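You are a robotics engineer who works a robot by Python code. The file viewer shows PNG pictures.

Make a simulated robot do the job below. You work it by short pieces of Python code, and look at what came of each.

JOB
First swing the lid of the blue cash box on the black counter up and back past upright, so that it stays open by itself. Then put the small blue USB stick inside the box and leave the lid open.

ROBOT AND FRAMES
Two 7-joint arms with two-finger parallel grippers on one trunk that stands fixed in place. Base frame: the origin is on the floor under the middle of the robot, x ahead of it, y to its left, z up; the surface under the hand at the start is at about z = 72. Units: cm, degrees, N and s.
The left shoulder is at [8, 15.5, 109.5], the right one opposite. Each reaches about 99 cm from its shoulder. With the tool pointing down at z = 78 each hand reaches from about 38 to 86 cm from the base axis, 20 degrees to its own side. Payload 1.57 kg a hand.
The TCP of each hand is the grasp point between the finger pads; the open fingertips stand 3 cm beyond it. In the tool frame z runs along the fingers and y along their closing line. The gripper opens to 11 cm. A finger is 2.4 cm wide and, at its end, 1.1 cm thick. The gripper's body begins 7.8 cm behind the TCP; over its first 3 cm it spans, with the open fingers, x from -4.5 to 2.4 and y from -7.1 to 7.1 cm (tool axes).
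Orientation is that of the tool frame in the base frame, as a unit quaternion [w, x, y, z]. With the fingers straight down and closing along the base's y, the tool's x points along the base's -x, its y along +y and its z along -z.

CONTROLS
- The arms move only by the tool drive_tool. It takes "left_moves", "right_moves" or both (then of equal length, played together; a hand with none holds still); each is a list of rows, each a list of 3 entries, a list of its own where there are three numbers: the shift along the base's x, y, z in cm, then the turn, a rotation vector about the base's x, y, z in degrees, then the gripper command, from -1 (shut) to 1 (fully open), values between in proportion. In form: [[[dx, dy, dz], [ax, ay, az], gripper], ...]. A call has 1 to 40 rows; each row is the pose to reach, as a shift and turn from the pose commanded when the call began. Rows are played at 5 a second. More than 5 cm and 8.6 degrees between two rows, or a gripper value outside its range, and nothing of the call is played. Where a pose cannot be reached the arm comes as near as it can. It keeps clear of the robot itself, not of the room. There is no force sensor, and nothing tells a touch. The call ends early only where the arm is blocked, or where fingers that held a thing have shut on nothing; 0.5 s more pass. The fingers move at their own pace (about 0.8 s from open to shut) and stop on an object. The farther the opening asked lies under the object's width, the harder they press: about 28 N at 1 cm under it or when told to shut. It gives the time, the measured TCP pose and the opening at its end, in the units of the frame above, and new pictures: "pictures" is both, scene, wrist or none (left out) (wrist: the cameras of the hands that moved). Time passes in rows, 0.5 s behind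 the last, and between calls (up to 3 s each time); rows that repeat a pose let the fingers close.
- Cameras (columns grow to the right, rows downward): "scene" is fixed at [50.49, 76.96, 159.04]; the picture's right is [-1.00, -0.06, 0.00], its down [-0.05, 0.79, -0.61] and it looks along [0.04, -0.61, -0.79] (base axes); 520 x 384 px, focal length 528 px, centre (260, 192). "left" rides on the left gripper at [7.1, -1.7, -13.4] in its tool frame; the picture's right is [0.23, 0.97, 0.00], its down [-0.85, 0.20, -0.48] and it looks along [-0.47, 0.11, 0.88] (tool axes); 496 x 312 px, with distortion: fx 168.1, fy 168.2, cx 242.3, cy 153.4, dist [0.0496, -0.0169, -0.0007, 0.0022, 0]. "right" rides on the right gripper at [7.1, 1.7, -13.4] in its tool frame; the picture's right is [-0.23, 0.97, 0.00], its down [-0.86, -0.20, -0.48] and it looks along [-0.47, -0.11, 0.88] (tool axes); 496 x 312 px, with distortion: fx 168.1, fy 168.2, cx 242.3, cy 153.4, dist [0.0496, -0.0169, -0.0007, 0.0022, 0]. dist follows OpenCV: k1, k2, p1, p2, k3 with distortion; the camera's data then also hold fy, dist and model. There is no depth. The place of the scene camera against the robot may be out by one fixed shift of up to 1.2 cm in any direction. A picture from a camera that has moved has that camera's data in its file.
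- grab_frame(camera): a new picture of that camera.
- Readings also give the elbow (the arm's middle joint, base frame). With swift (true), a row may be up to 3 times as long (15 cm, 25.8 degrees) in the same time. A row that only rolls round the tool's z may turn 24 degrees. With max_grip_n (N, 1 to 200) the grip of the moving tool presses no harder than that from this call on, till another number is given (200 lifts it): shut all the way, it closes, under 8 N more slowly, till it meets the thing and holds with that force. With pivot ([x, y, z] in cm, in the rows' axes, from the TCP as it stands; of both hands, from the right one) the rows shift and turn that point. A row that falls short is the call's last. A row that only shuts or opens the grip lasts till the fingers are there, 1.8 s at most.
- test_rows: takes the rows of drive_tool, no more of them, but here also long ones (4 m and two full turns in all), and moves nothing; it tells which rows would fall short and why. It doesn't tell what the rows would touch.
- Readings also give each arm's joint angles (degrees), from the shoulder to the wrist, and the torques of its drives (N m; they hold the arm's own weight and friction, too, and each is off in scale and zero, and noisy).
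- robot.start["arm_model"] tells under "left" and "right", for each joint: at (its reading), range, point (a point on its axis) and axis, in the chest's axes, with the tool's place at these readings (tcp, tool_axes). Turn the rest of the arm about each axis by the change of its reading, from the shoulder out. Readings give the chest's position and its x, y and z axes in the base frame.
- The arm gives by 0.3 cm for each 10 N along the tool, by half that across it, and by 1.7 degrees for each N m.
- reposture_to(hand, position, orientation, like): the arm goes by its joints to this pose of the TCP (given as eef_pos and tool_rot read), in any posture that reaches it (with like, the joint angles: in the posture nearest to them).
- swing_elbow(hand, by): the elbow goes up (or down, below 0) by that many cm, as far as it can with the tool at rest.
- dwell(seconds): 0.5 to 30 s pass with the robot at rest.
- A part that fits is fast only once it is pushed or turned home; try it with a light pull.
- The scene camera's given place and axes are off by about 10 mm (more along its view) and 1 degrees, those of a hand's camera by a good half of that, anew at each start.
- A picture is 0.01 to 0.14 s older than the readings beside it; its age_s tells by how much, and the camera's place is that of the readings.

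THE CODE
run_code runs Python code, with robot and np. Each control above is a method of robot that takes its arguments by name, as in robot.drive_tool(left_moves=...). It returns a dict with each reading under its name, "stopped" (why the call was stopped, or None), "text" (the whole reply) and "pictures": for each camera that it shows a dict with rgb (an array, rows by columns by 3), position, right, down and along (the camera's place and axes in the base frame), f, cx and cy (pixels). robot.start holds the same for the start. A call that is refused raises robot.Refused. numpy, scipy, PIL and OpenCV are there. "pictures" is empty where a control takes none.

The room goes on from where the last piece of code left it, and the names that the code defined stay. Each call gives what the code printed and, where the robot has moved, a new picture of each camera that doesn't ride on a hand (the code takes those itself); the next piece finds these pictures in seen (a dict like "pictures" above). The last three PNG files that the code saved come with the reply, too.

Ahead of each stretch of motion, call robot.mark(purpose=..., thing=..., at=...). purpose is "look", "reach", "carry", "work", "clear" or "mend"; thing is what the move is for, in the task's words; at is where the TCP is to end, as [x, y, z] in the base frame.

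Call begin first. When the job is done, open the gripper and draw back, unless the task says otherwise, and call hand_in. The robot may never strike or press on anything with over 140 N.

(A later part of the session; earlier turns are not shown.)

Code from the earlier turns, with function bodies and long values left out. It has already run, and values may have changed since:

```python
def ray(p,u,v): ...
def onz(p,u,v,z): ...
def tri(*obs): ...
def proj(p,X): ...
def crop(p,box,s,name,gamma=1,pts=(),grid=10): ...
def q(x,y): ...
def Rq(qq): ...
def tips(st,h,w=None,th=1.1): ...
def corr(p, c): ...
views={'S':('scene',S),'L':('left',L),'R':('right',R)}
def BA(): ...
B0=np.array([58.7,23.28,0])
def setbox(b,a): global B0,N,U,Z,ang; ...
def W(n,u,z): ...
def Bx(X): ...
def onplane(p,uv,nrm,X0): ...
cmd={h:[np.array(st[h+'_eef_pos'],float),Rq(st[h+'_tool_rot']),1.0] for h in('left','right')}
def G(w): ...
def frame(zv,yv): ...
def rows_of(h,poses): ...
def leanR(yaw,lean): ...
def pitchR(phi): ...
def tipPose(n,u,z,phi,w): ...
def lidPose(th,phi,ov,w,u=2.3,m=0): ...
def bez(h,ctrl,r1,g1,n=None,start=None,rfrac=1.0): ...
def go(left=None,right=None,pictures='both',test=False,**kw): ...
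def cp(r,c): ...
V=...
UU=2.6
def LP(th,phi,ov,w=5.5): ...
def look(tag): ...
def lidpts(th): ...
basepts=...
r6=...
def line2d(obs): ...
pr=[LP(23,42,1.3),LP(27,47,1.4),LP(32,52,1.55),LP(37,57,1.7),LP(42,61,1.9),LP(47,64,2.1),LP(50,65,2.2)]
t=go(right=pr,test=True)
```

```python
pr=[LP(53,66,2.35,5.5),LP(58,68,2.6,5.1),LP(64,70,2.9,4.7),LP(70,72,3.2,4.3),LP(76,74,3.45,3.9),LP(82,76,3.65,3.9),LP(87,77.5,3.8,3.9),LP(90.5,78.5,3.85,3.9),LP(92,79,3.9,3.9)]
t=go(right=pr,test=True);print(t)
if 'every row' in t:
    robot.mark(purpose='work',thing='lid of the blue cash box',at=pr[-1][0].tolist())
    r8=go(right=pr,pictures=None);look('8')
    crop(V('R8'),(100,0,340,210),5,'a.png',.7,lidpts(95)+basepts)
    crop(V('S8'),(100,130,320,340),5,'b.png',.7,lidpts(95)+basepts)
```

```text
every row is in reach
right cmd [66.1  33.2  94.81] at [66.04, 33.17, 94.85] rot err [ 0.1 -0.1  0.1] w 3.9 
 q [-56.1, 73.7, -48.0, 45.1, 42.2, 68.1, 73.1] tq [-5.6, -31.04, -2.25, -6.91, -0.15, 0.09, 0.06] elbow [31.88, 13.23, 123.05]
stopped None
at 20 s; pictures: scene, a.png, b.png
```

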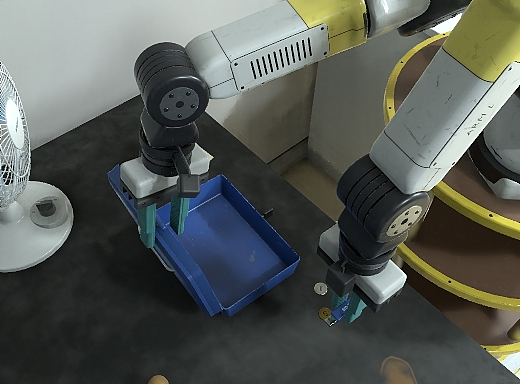

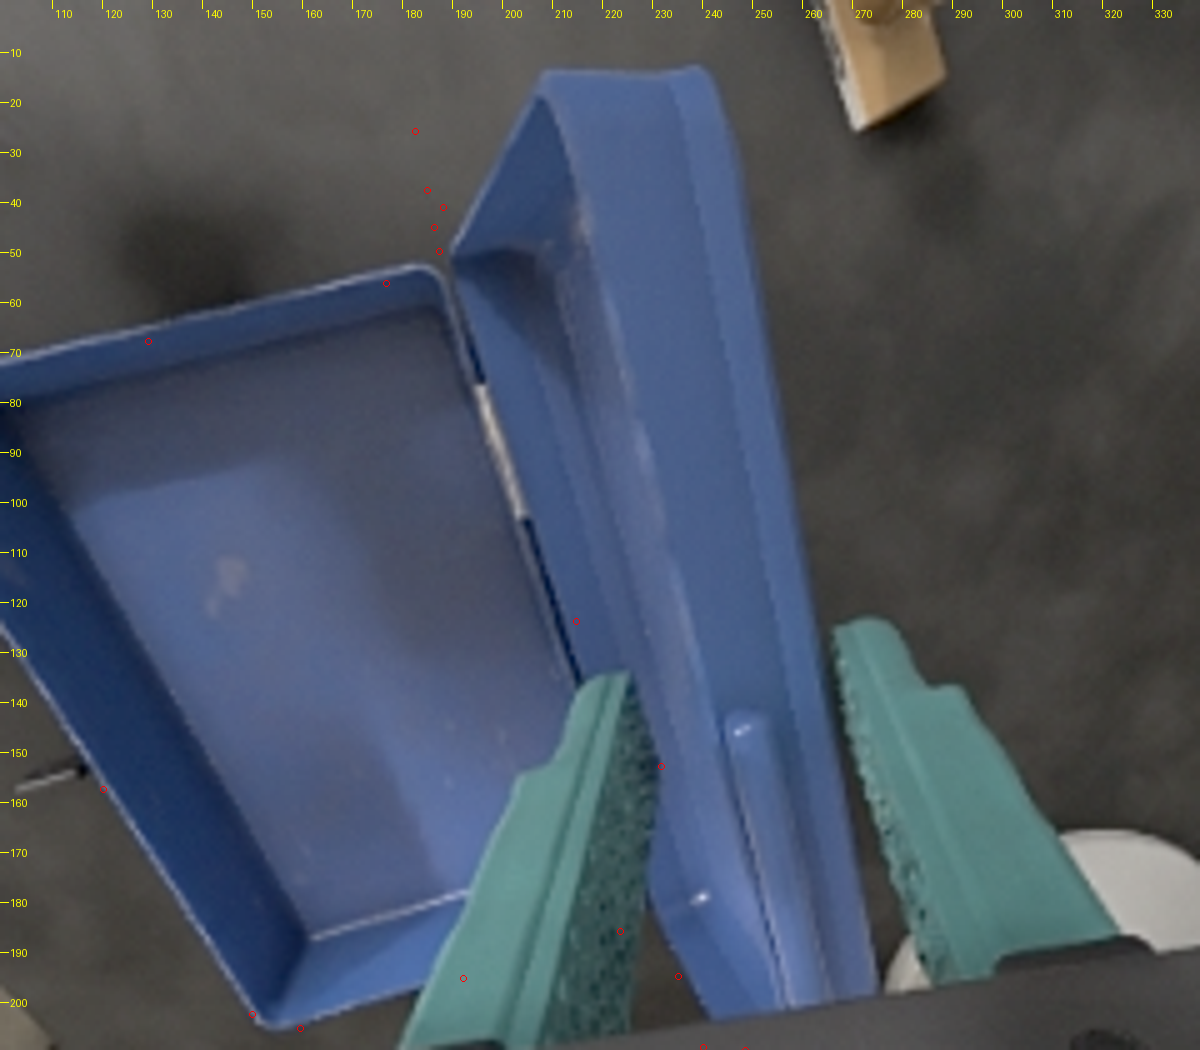

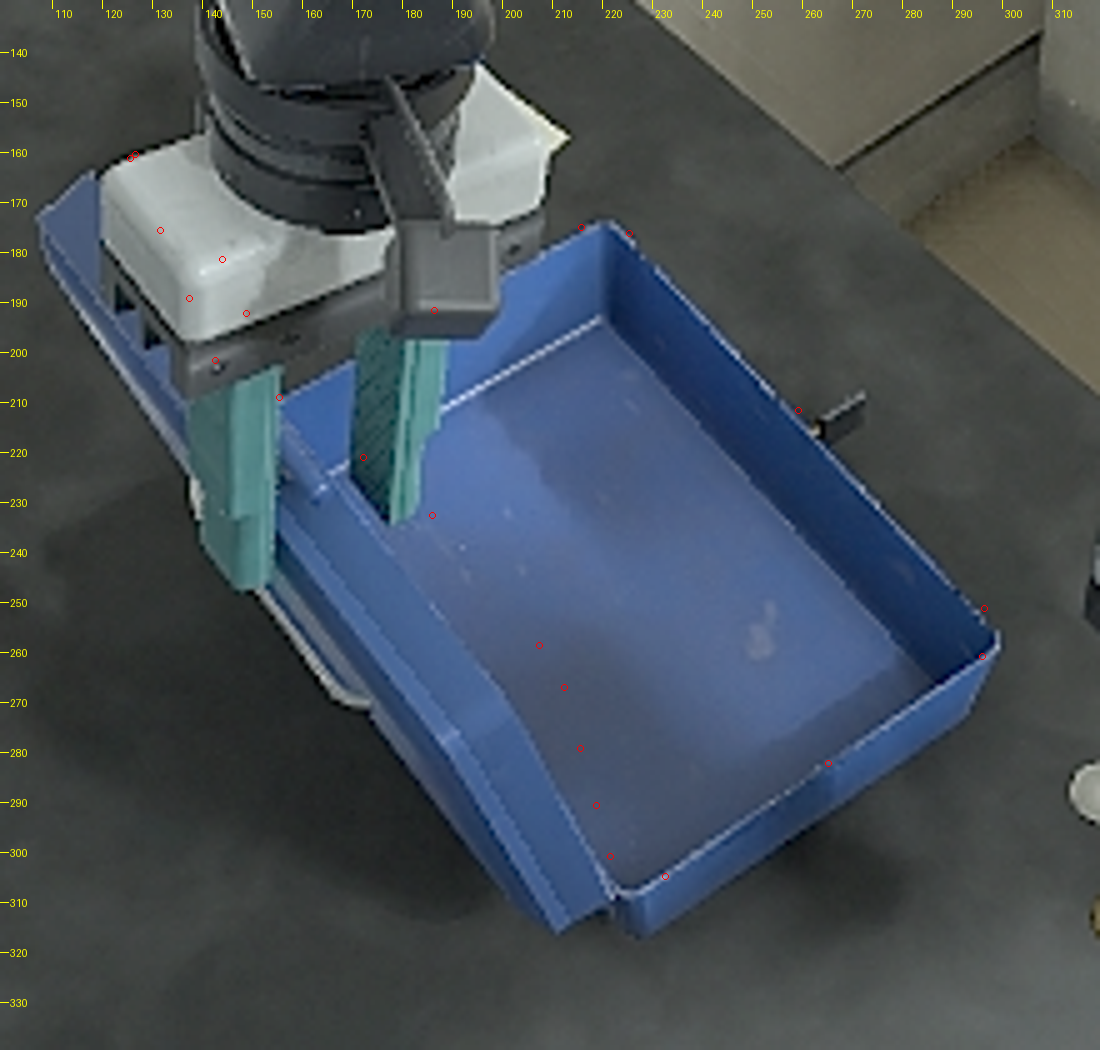

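```python
p0,r0_,g0=cmd['right']
bt0=Bx(p0+r0_.apply([0,3.9/2,3]));print(bt0)
def backPose(dth,phi,w):
    t=np.radians(dth);a=bt0[0]-8.9;b=bt0[2]-77.55
    r=pitchR(phi);return (W(8.9+a*np.cos(t)+b*np.sin(t),UU,77.55-a*np.sin(t)+b*np.cos(t))-r.apply([0,w/2,3]),r,G(w))
pr=[backPose(d,79-d*.1,3.9+d*.22) for d in (1.5,4,6.5,9,11.5,14,16,17.5)]
print([Bx(p+r.apply([0,-(g+1)*5.5/2,3])) for p,r,g in pr][-1])
t=go(right=pr,test=True);print(t)
if 'every row' in t:
    robot.mark(purpose='work',thing='lid of the blue cash box',at=pr[-1][0].tolist())
    r9=go(right=pr,pictures=None);look('9')
    crop(V('R9'),(100,0,340,210),5,'a.png',.7,lidpts(110)+basepts)
    crop(V('S9'),(80,130,320,340),5,'b.png',.7,lidpts(110)+basepts)
```

```text
[14.66  2.6  92.24]
[11.25  2.6  88.12]
every row is in reach
right cmd [67.76 34.64 91.9 ] at [67.73, 34.5, 92.0] rot err [-0.1 -0.  -0.1] w 7.7 
 q [-53.4, 78.3, -47.2, 38.6, 42.6, 66.7, 75.3] tq [-6.01, -31.81, -1.81, -7.77, 0.0, -0.29, 0.12] elbow [33.42, 12.46, 119.46]
stopped None
at 23 s; pictures: scene, a.png, b.png
```

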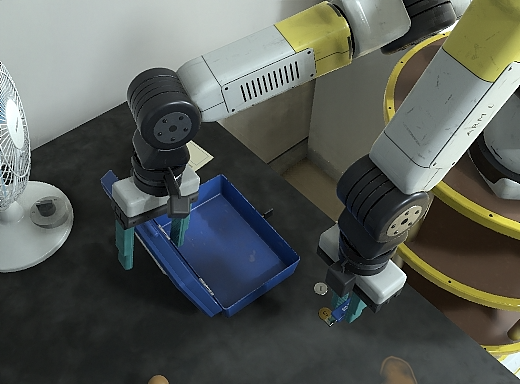

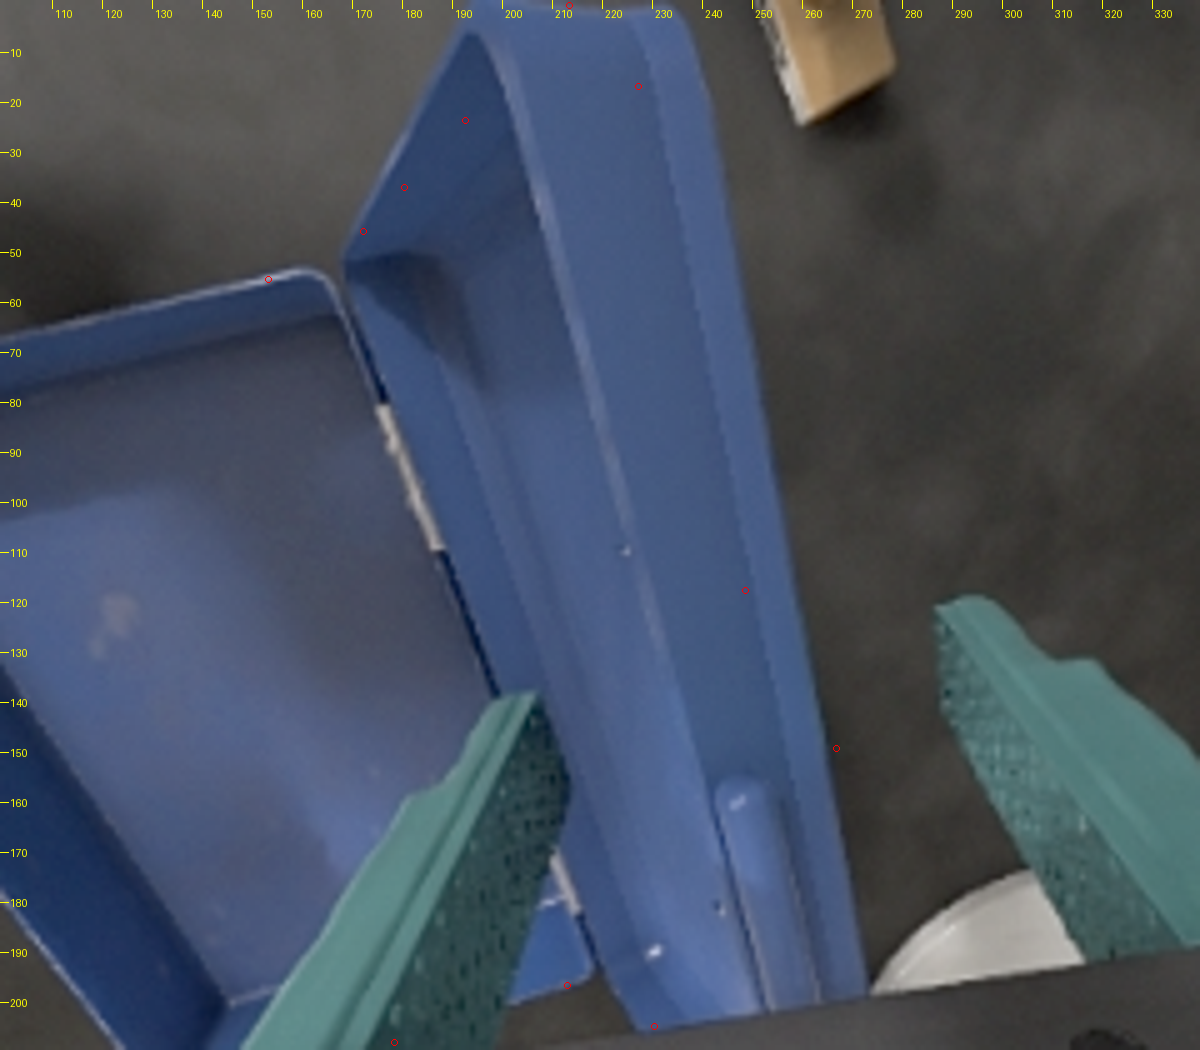

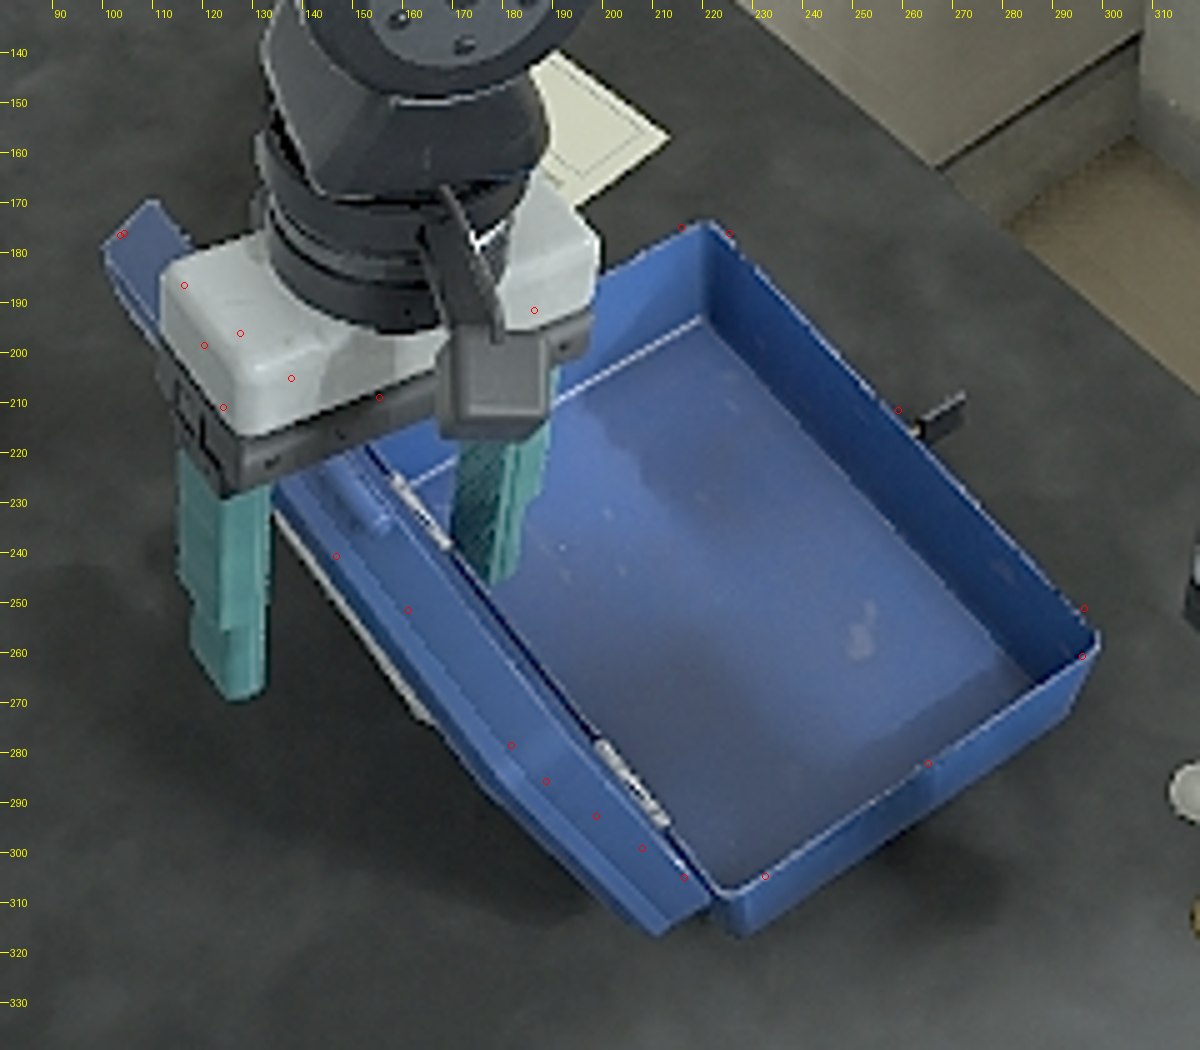

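```python
p0,r0_,g0=cmd['right']
pe=W(0,-19,106)
pr=bez('right',[p0+Z*10-N*1.2,p0+Z*13-N*1.5,pe+U*10+N*5,pe],r0_,g0)
for p,r,g in pr: print(Bx(p+r.apply([0,-3.87,3])),Bx(p+r.apply([0,3.87,3])))
t=go(right=pr,test=True);print(t)
```

```text
[11.12  2.6  89.24] [18.67  2.6  90.95]
[10.72  2.53 92.24] [18.27  2.53 93.95]
[ 9.73  1.76 96.39] [17.28  1.76 98.1 ]
[ 7.79 -0.73 99.38] [ 15.34  -0.73 101.09]
[  5.48  -4.17 100.84] [ 13.03  -4.17 102.55]
[  3.17  -7.84 101.58] [ 10.72  -7.84 103.28]
[  0.92 -11.6  101.97] [  8.47 -11.6  103.68]
[ -1.22 -15.4  102.16] [  6.33 -15.4  103.87]
[ -2.62 -18.03 102.22] [  4.93 -18.03 103.92]
[ -3.11 -19.   102.22] [  4.44 -19.   103.93]
every row is in reach
at 23 s; pictures: scene
```

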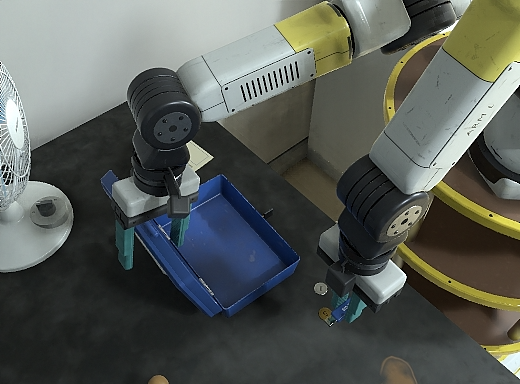

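```python
pe=W(-6,-19,106)
pr=bez('right',[p0+Z*11-N*.8,p0+Z*14-N*1,pe+U*10+N*8,pe],r0_,g0,n=13)
t=go(right=pr,test=True);print(t)
if 'every row' in t:
    robot.mark(purpose='clear',thing='lid of the blue cash box',at=pe.tolist())
    r10=go(right=pr,pictures=None);look('10')
    crop(V('R10'),(0,0,496,312),3,'a.png',.7,lidpts(105)+basepts,grid=20)
    crop(V('L10'),(0,0,496,312),3,'b.png',.7,lidpts(105)+basepts,grid=20)
    X,e=tri((V('S9'),251.5,257.5),(V('L7'),109,73),(V('R9'),123,122.5),(V('R7'),181.5,106));print('floor mark',Bx(X),e)
    X,e=tri((V('S9'),219.8,193),(V('R7'),0,0)) if False else (None,None)
```

```text
every row is in reach
right cmd [ 66.56   4.97 106.  ] at [66.43, 4.78, 105.94] rot err [-0.1 -0.  -0.1] w 7.7 
 q [-52.7, 44.4, -54.2, 84.7, 37.3, 60.1, 41.7] tq [-5.22, -21.08, -2.35, -8.91, 0.1, -0.14, 0.15] elbow [27.88, 1.14, 138.95]
stopped None
floor mark [-2.91  5.05 72.88] [0.14, 0.02, 0.1, 0.19]
at 26 s; pictures: scene, a.png, b.png
```

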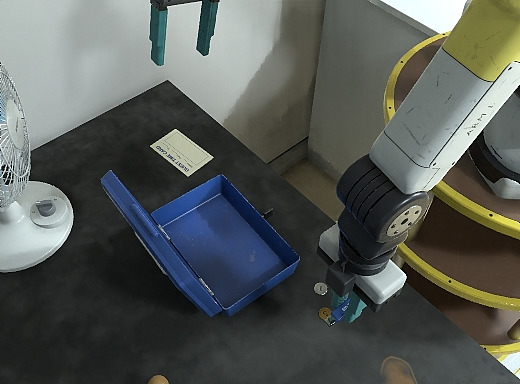

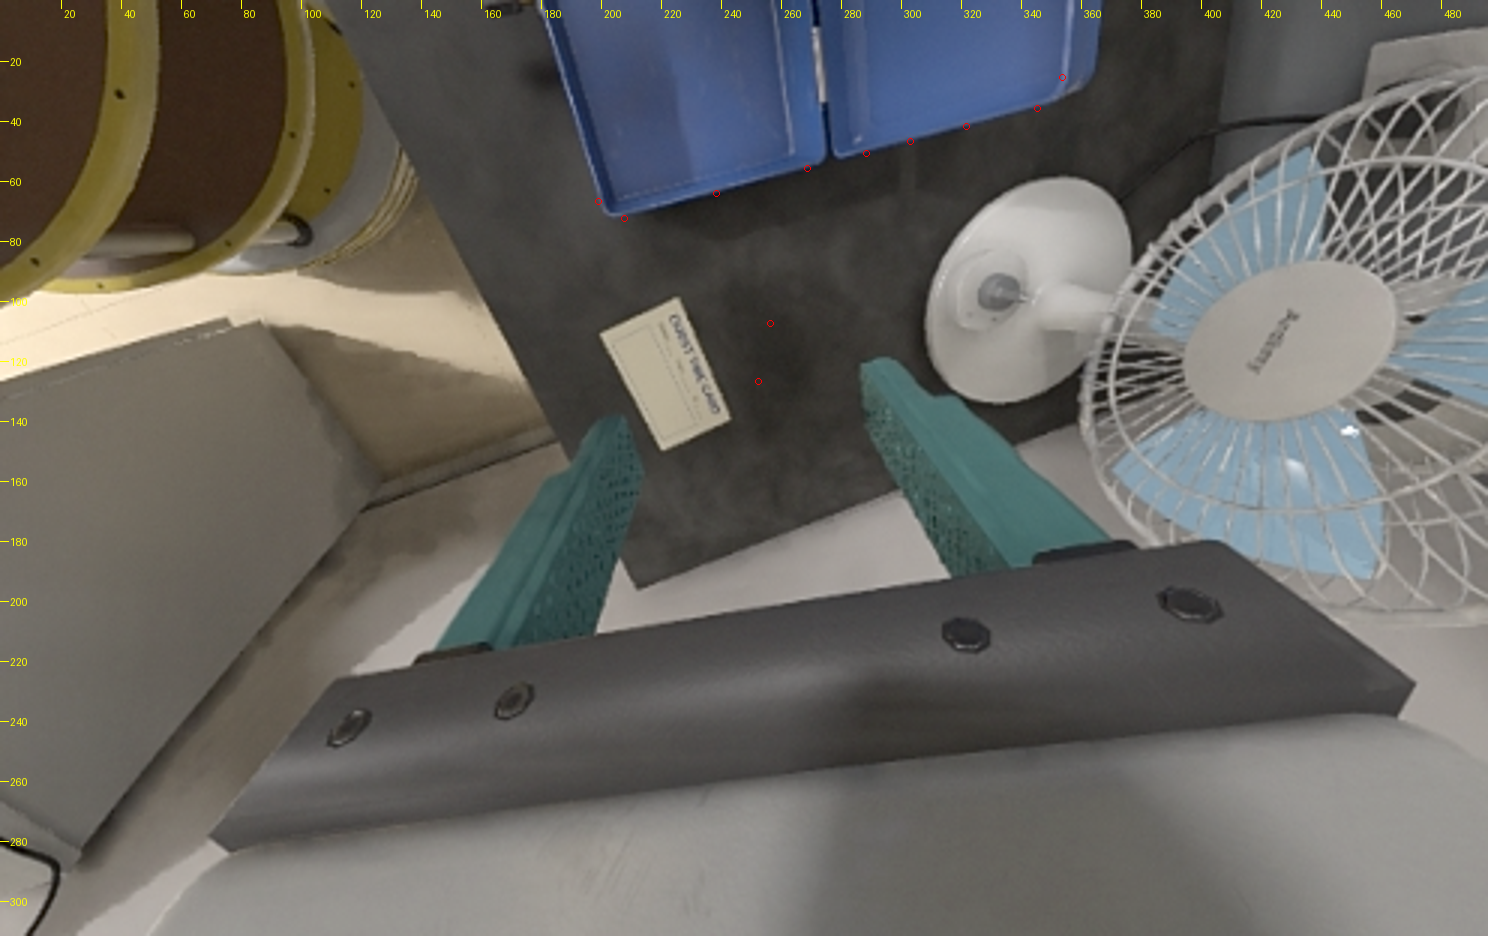

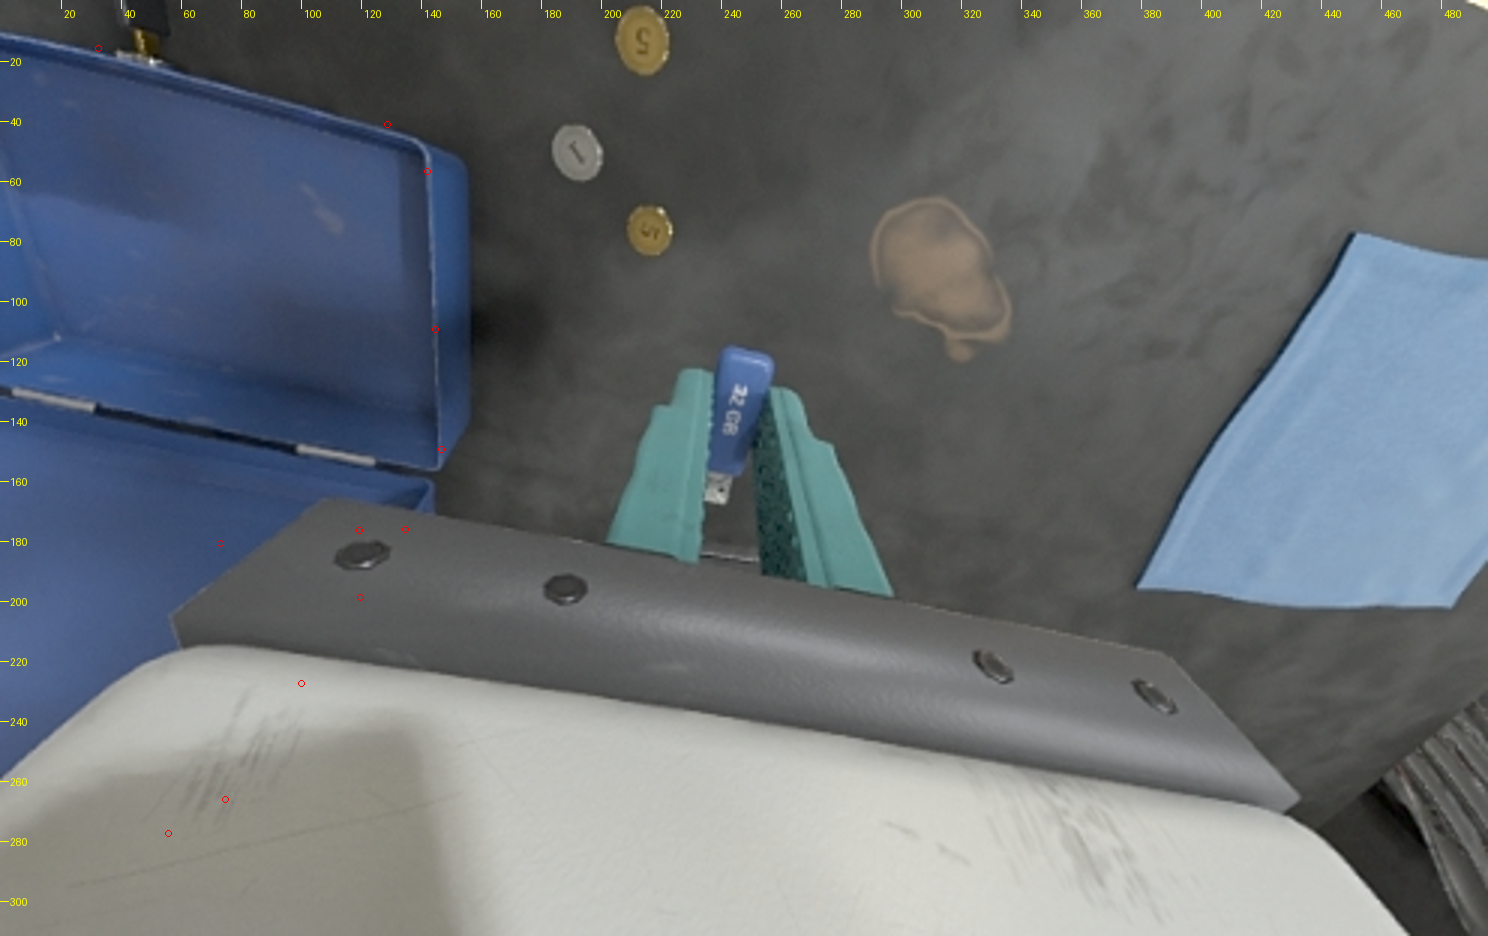

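```python
rP=leanR(41,3);pP=W(-0.8,2,76.05)
p0=cmd['left'][0]
pl=bez('left',[W(-1.5,8,90),W(-0.8,2,90),pP+Z*1.0],rP,-1,n=11)+[(pP+Z*.4,rP,-1),(pP,rP,-1)]
print([tuple(Bx(p)) for p,_,_ in pl])
t=go(left=pl,test=True);print(t)
if 'every row' in t:
    robot.mark(purpose='carry',thing='small blue USB stick',at=pP.tolist())
    r11=go(left=pl,pictures=None);look('11')
    crop(V('L11'),(0,0,496,312),3,'b.png',.7,[X]+basepts,grid=20)
```

```text
[(np.float64(-2.93), np.float64(26.09), np.float64(90.0)), (np.float64(-2.74), np.float64(23.68), np.float64(90.0)), (np.float64(-2.43), np.float64(19.97), np.float64(89.97)), (np.float64(-2.11), np.float64(16.12), np.float64(89.86)), (np.float64(-1.78), np.float64(12.29), np.float64(89.55)), (np.float64(-1.44), np.float64(8.53), np.float64(88.79)), (np.float64(-1.12), np.float64(5.13), np.float64(87.04)), (np.float64(-0.9), np.float64(2.97), np.float64(83.91)), (np.float64(-0.82), np.float64(2.16), np.float64(80.3)), (np.float64(-0.8), np.float64(2.01), np.float64(77.94)), (np.float64(-0.8), np.float64(2.0), np.float64(77.05)), (np.float64(-0.8), np.float64(2.0), np.float64(76.45)), (np.float64(-0.8), np.float64(2.0), np.float64(76.05))]
every row is in reach
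left cmd [56.7  24.23 76.05] at [56.29, 24.2, 76.23] rot err [ 0.1 -0.   0.2] w 1.72 
 q [1.5, 48.3, -11.9, 111.1, -6.2, 17.0, 37.6] tq [-3.97, -23.01, -0.55, -3.42, -0.07, -0.14, 0.07] elbow [39.33, 20.77, 132.3]
stopped None
at 29 s; pictures: scene, b.png
```

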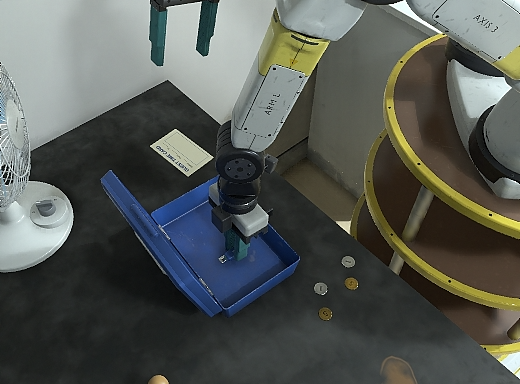

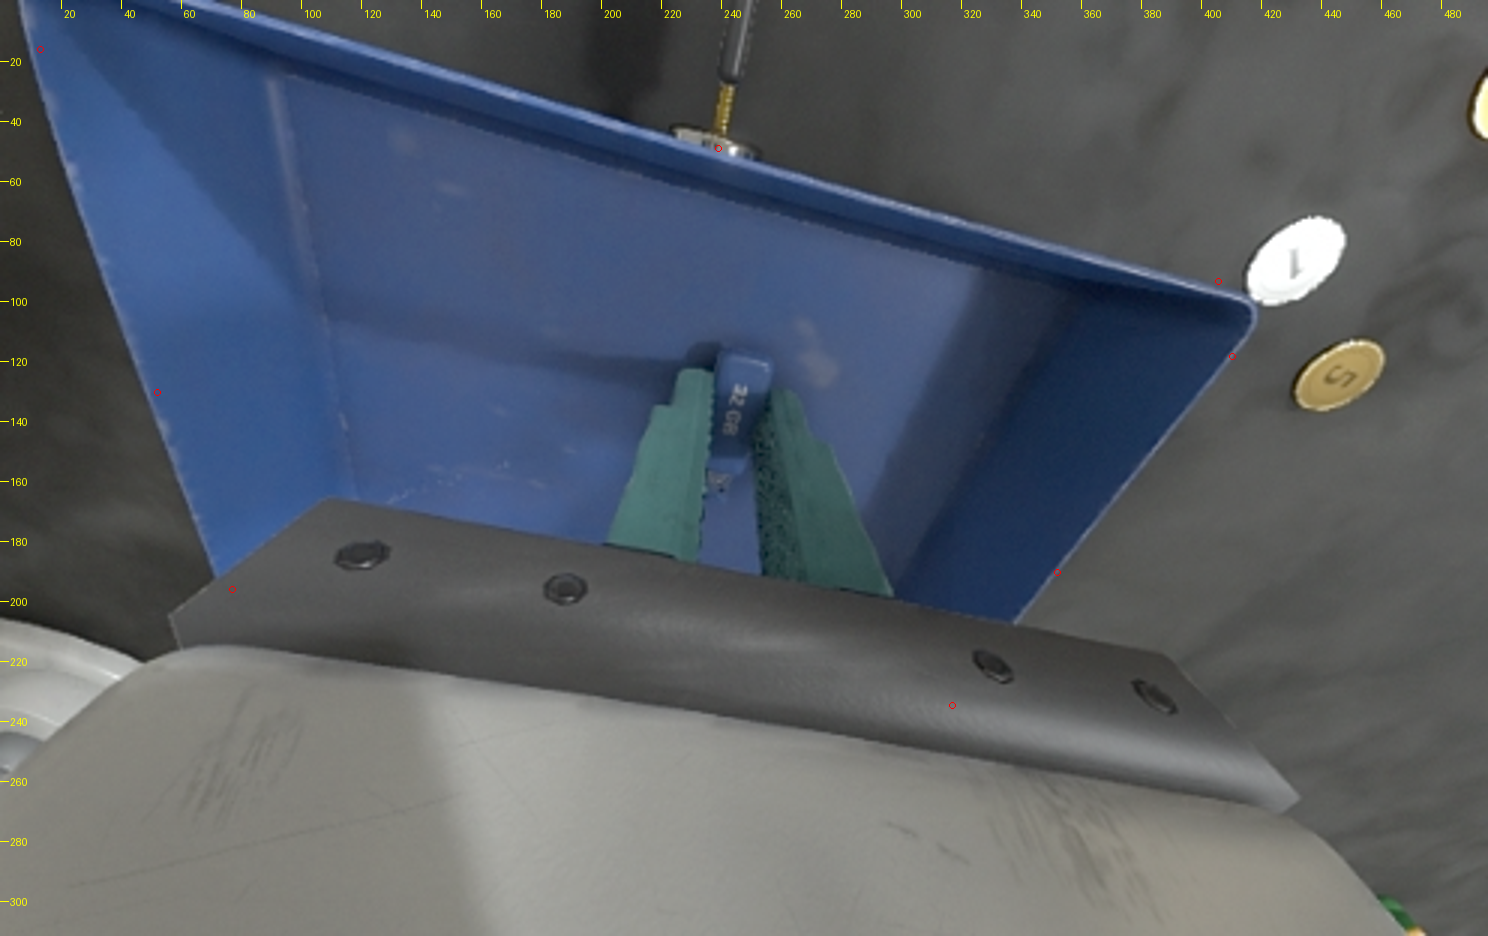

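```python
pe=W(-8,17,100)
s0=(pP,rP,G(4.5))
pl=[s0]+bez('left',[pP+Z*15,pP+Z*22+U*4-N*3,pe],rP,G(8),start=s0)
t=go(left=pl,test=True);print(t)
if 'every row' in t:
    robot.mark(purpose='clear',thing='small blue USB stick',at=pe.tolist())
    r12=go(left=pl,pictures=None);look('12')
    crop(V('L12'),(0,0,496,312),3,'b.png',.7,grid=20)
    crop(V('S12'),(80,110,380,384),4,'a.png',.7,lidpts(105))
```

```text
every row is in reach
left cmd [ 41.43  30.83 100.  ] at [41.26, 30.77, 100.2] rot err [ 0.  -0.1  0. ] w 7.91 
 q [1.2, 4.1, -19.7, 130.7, -12.8, 39.9, 29.5] tq [-2.08, -9.91, 0.77, -6.43, -0.18, 0.0, 0.08] elbow [14.15, 23.35, 147.75]
stopped None
at 32 s; pictures: scene, b.png, a.png
```

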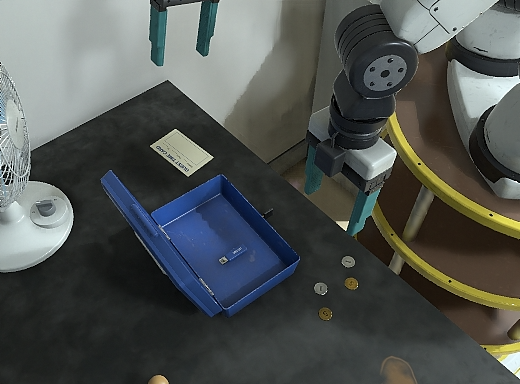

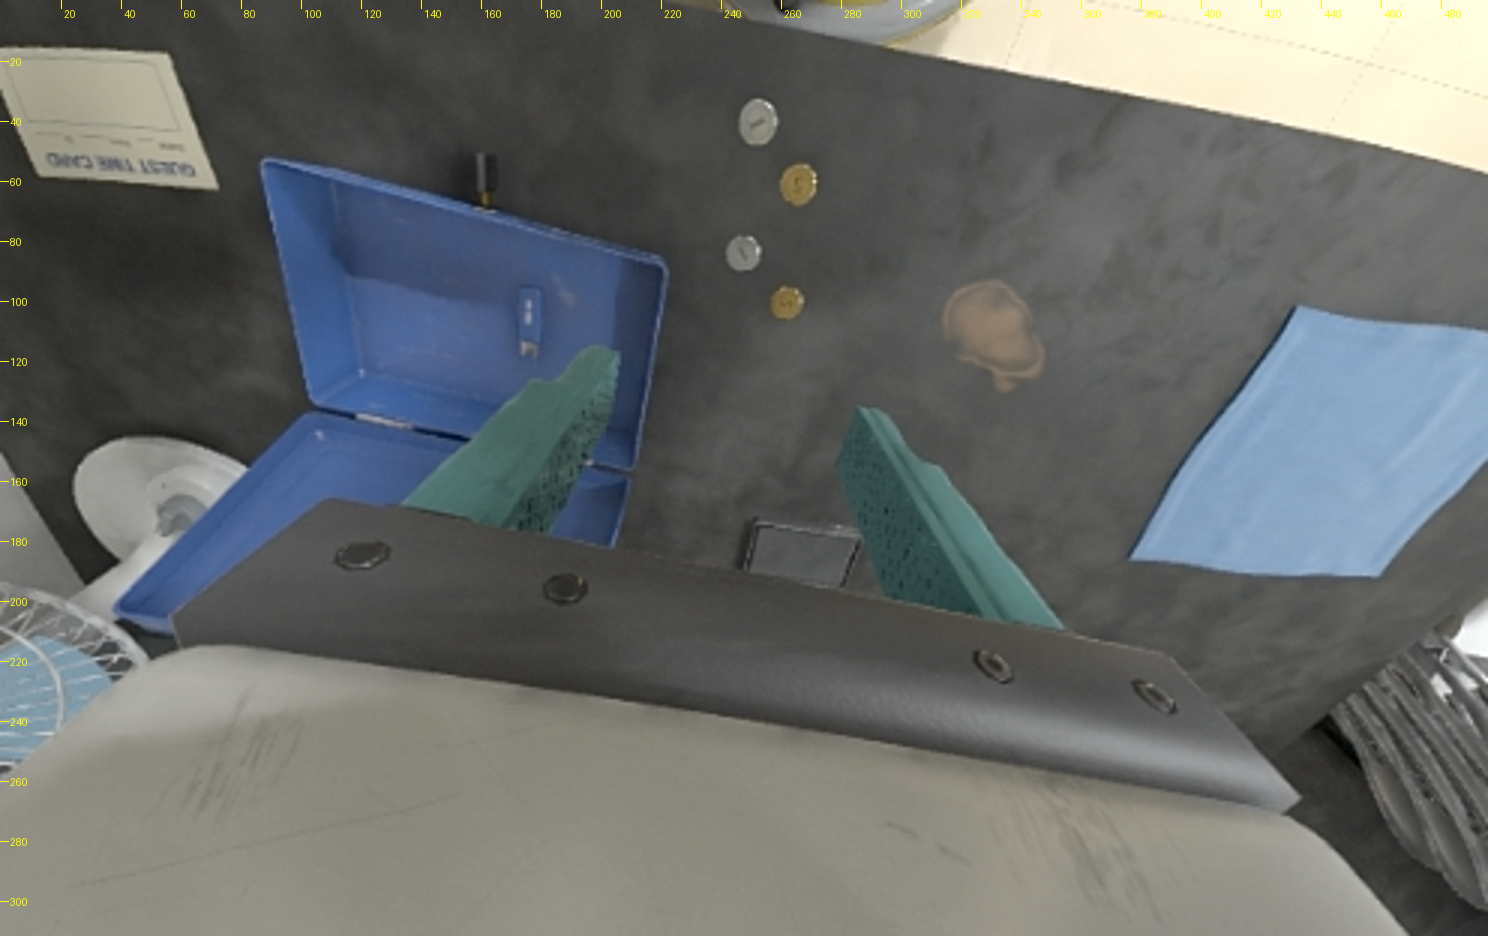

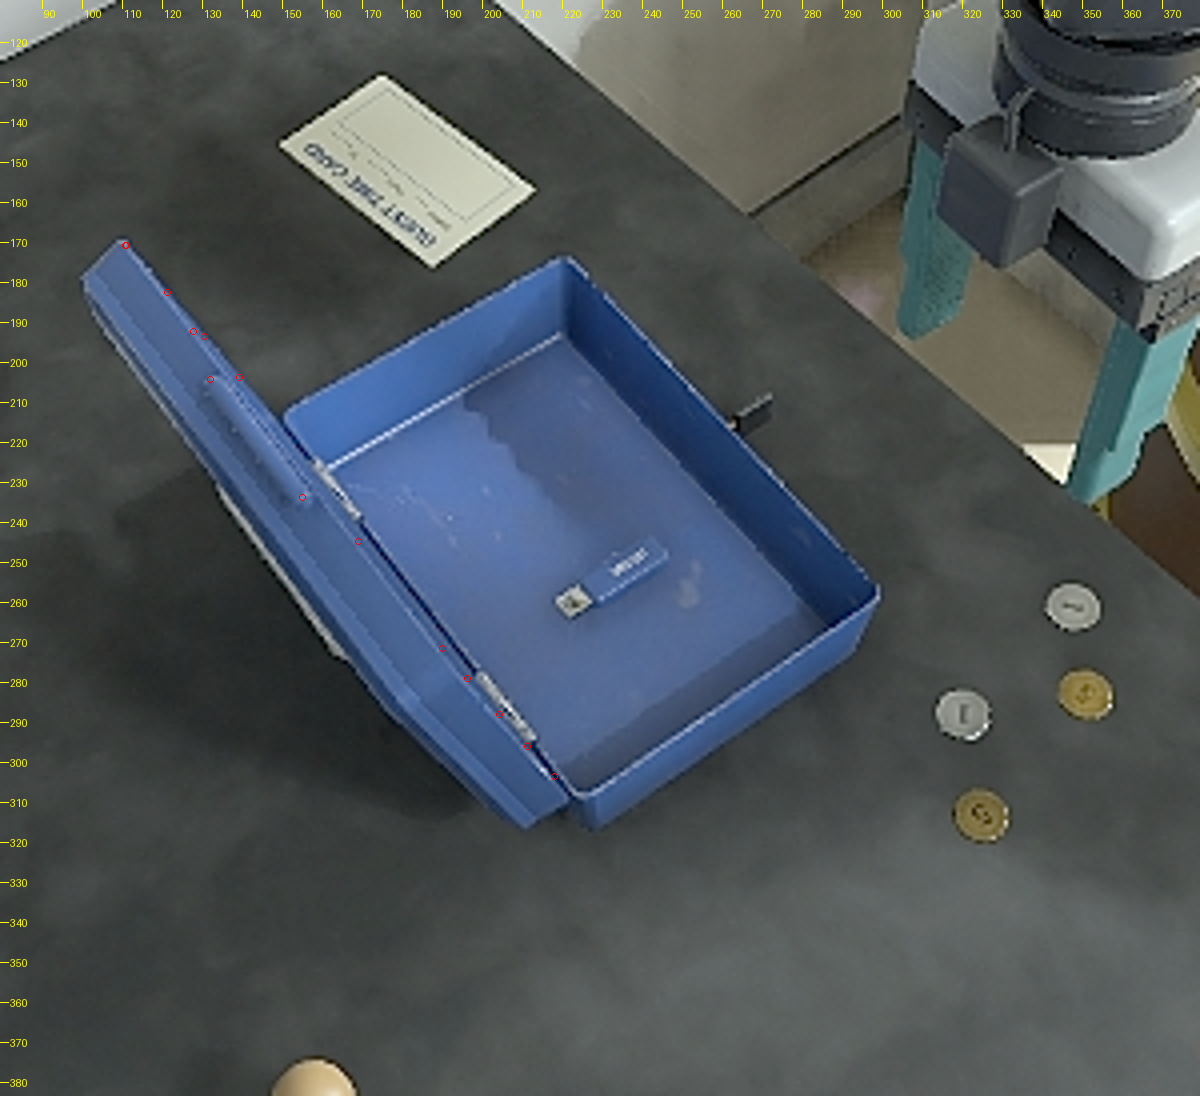

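Request:
hand_in()

```text
Handed in.
```

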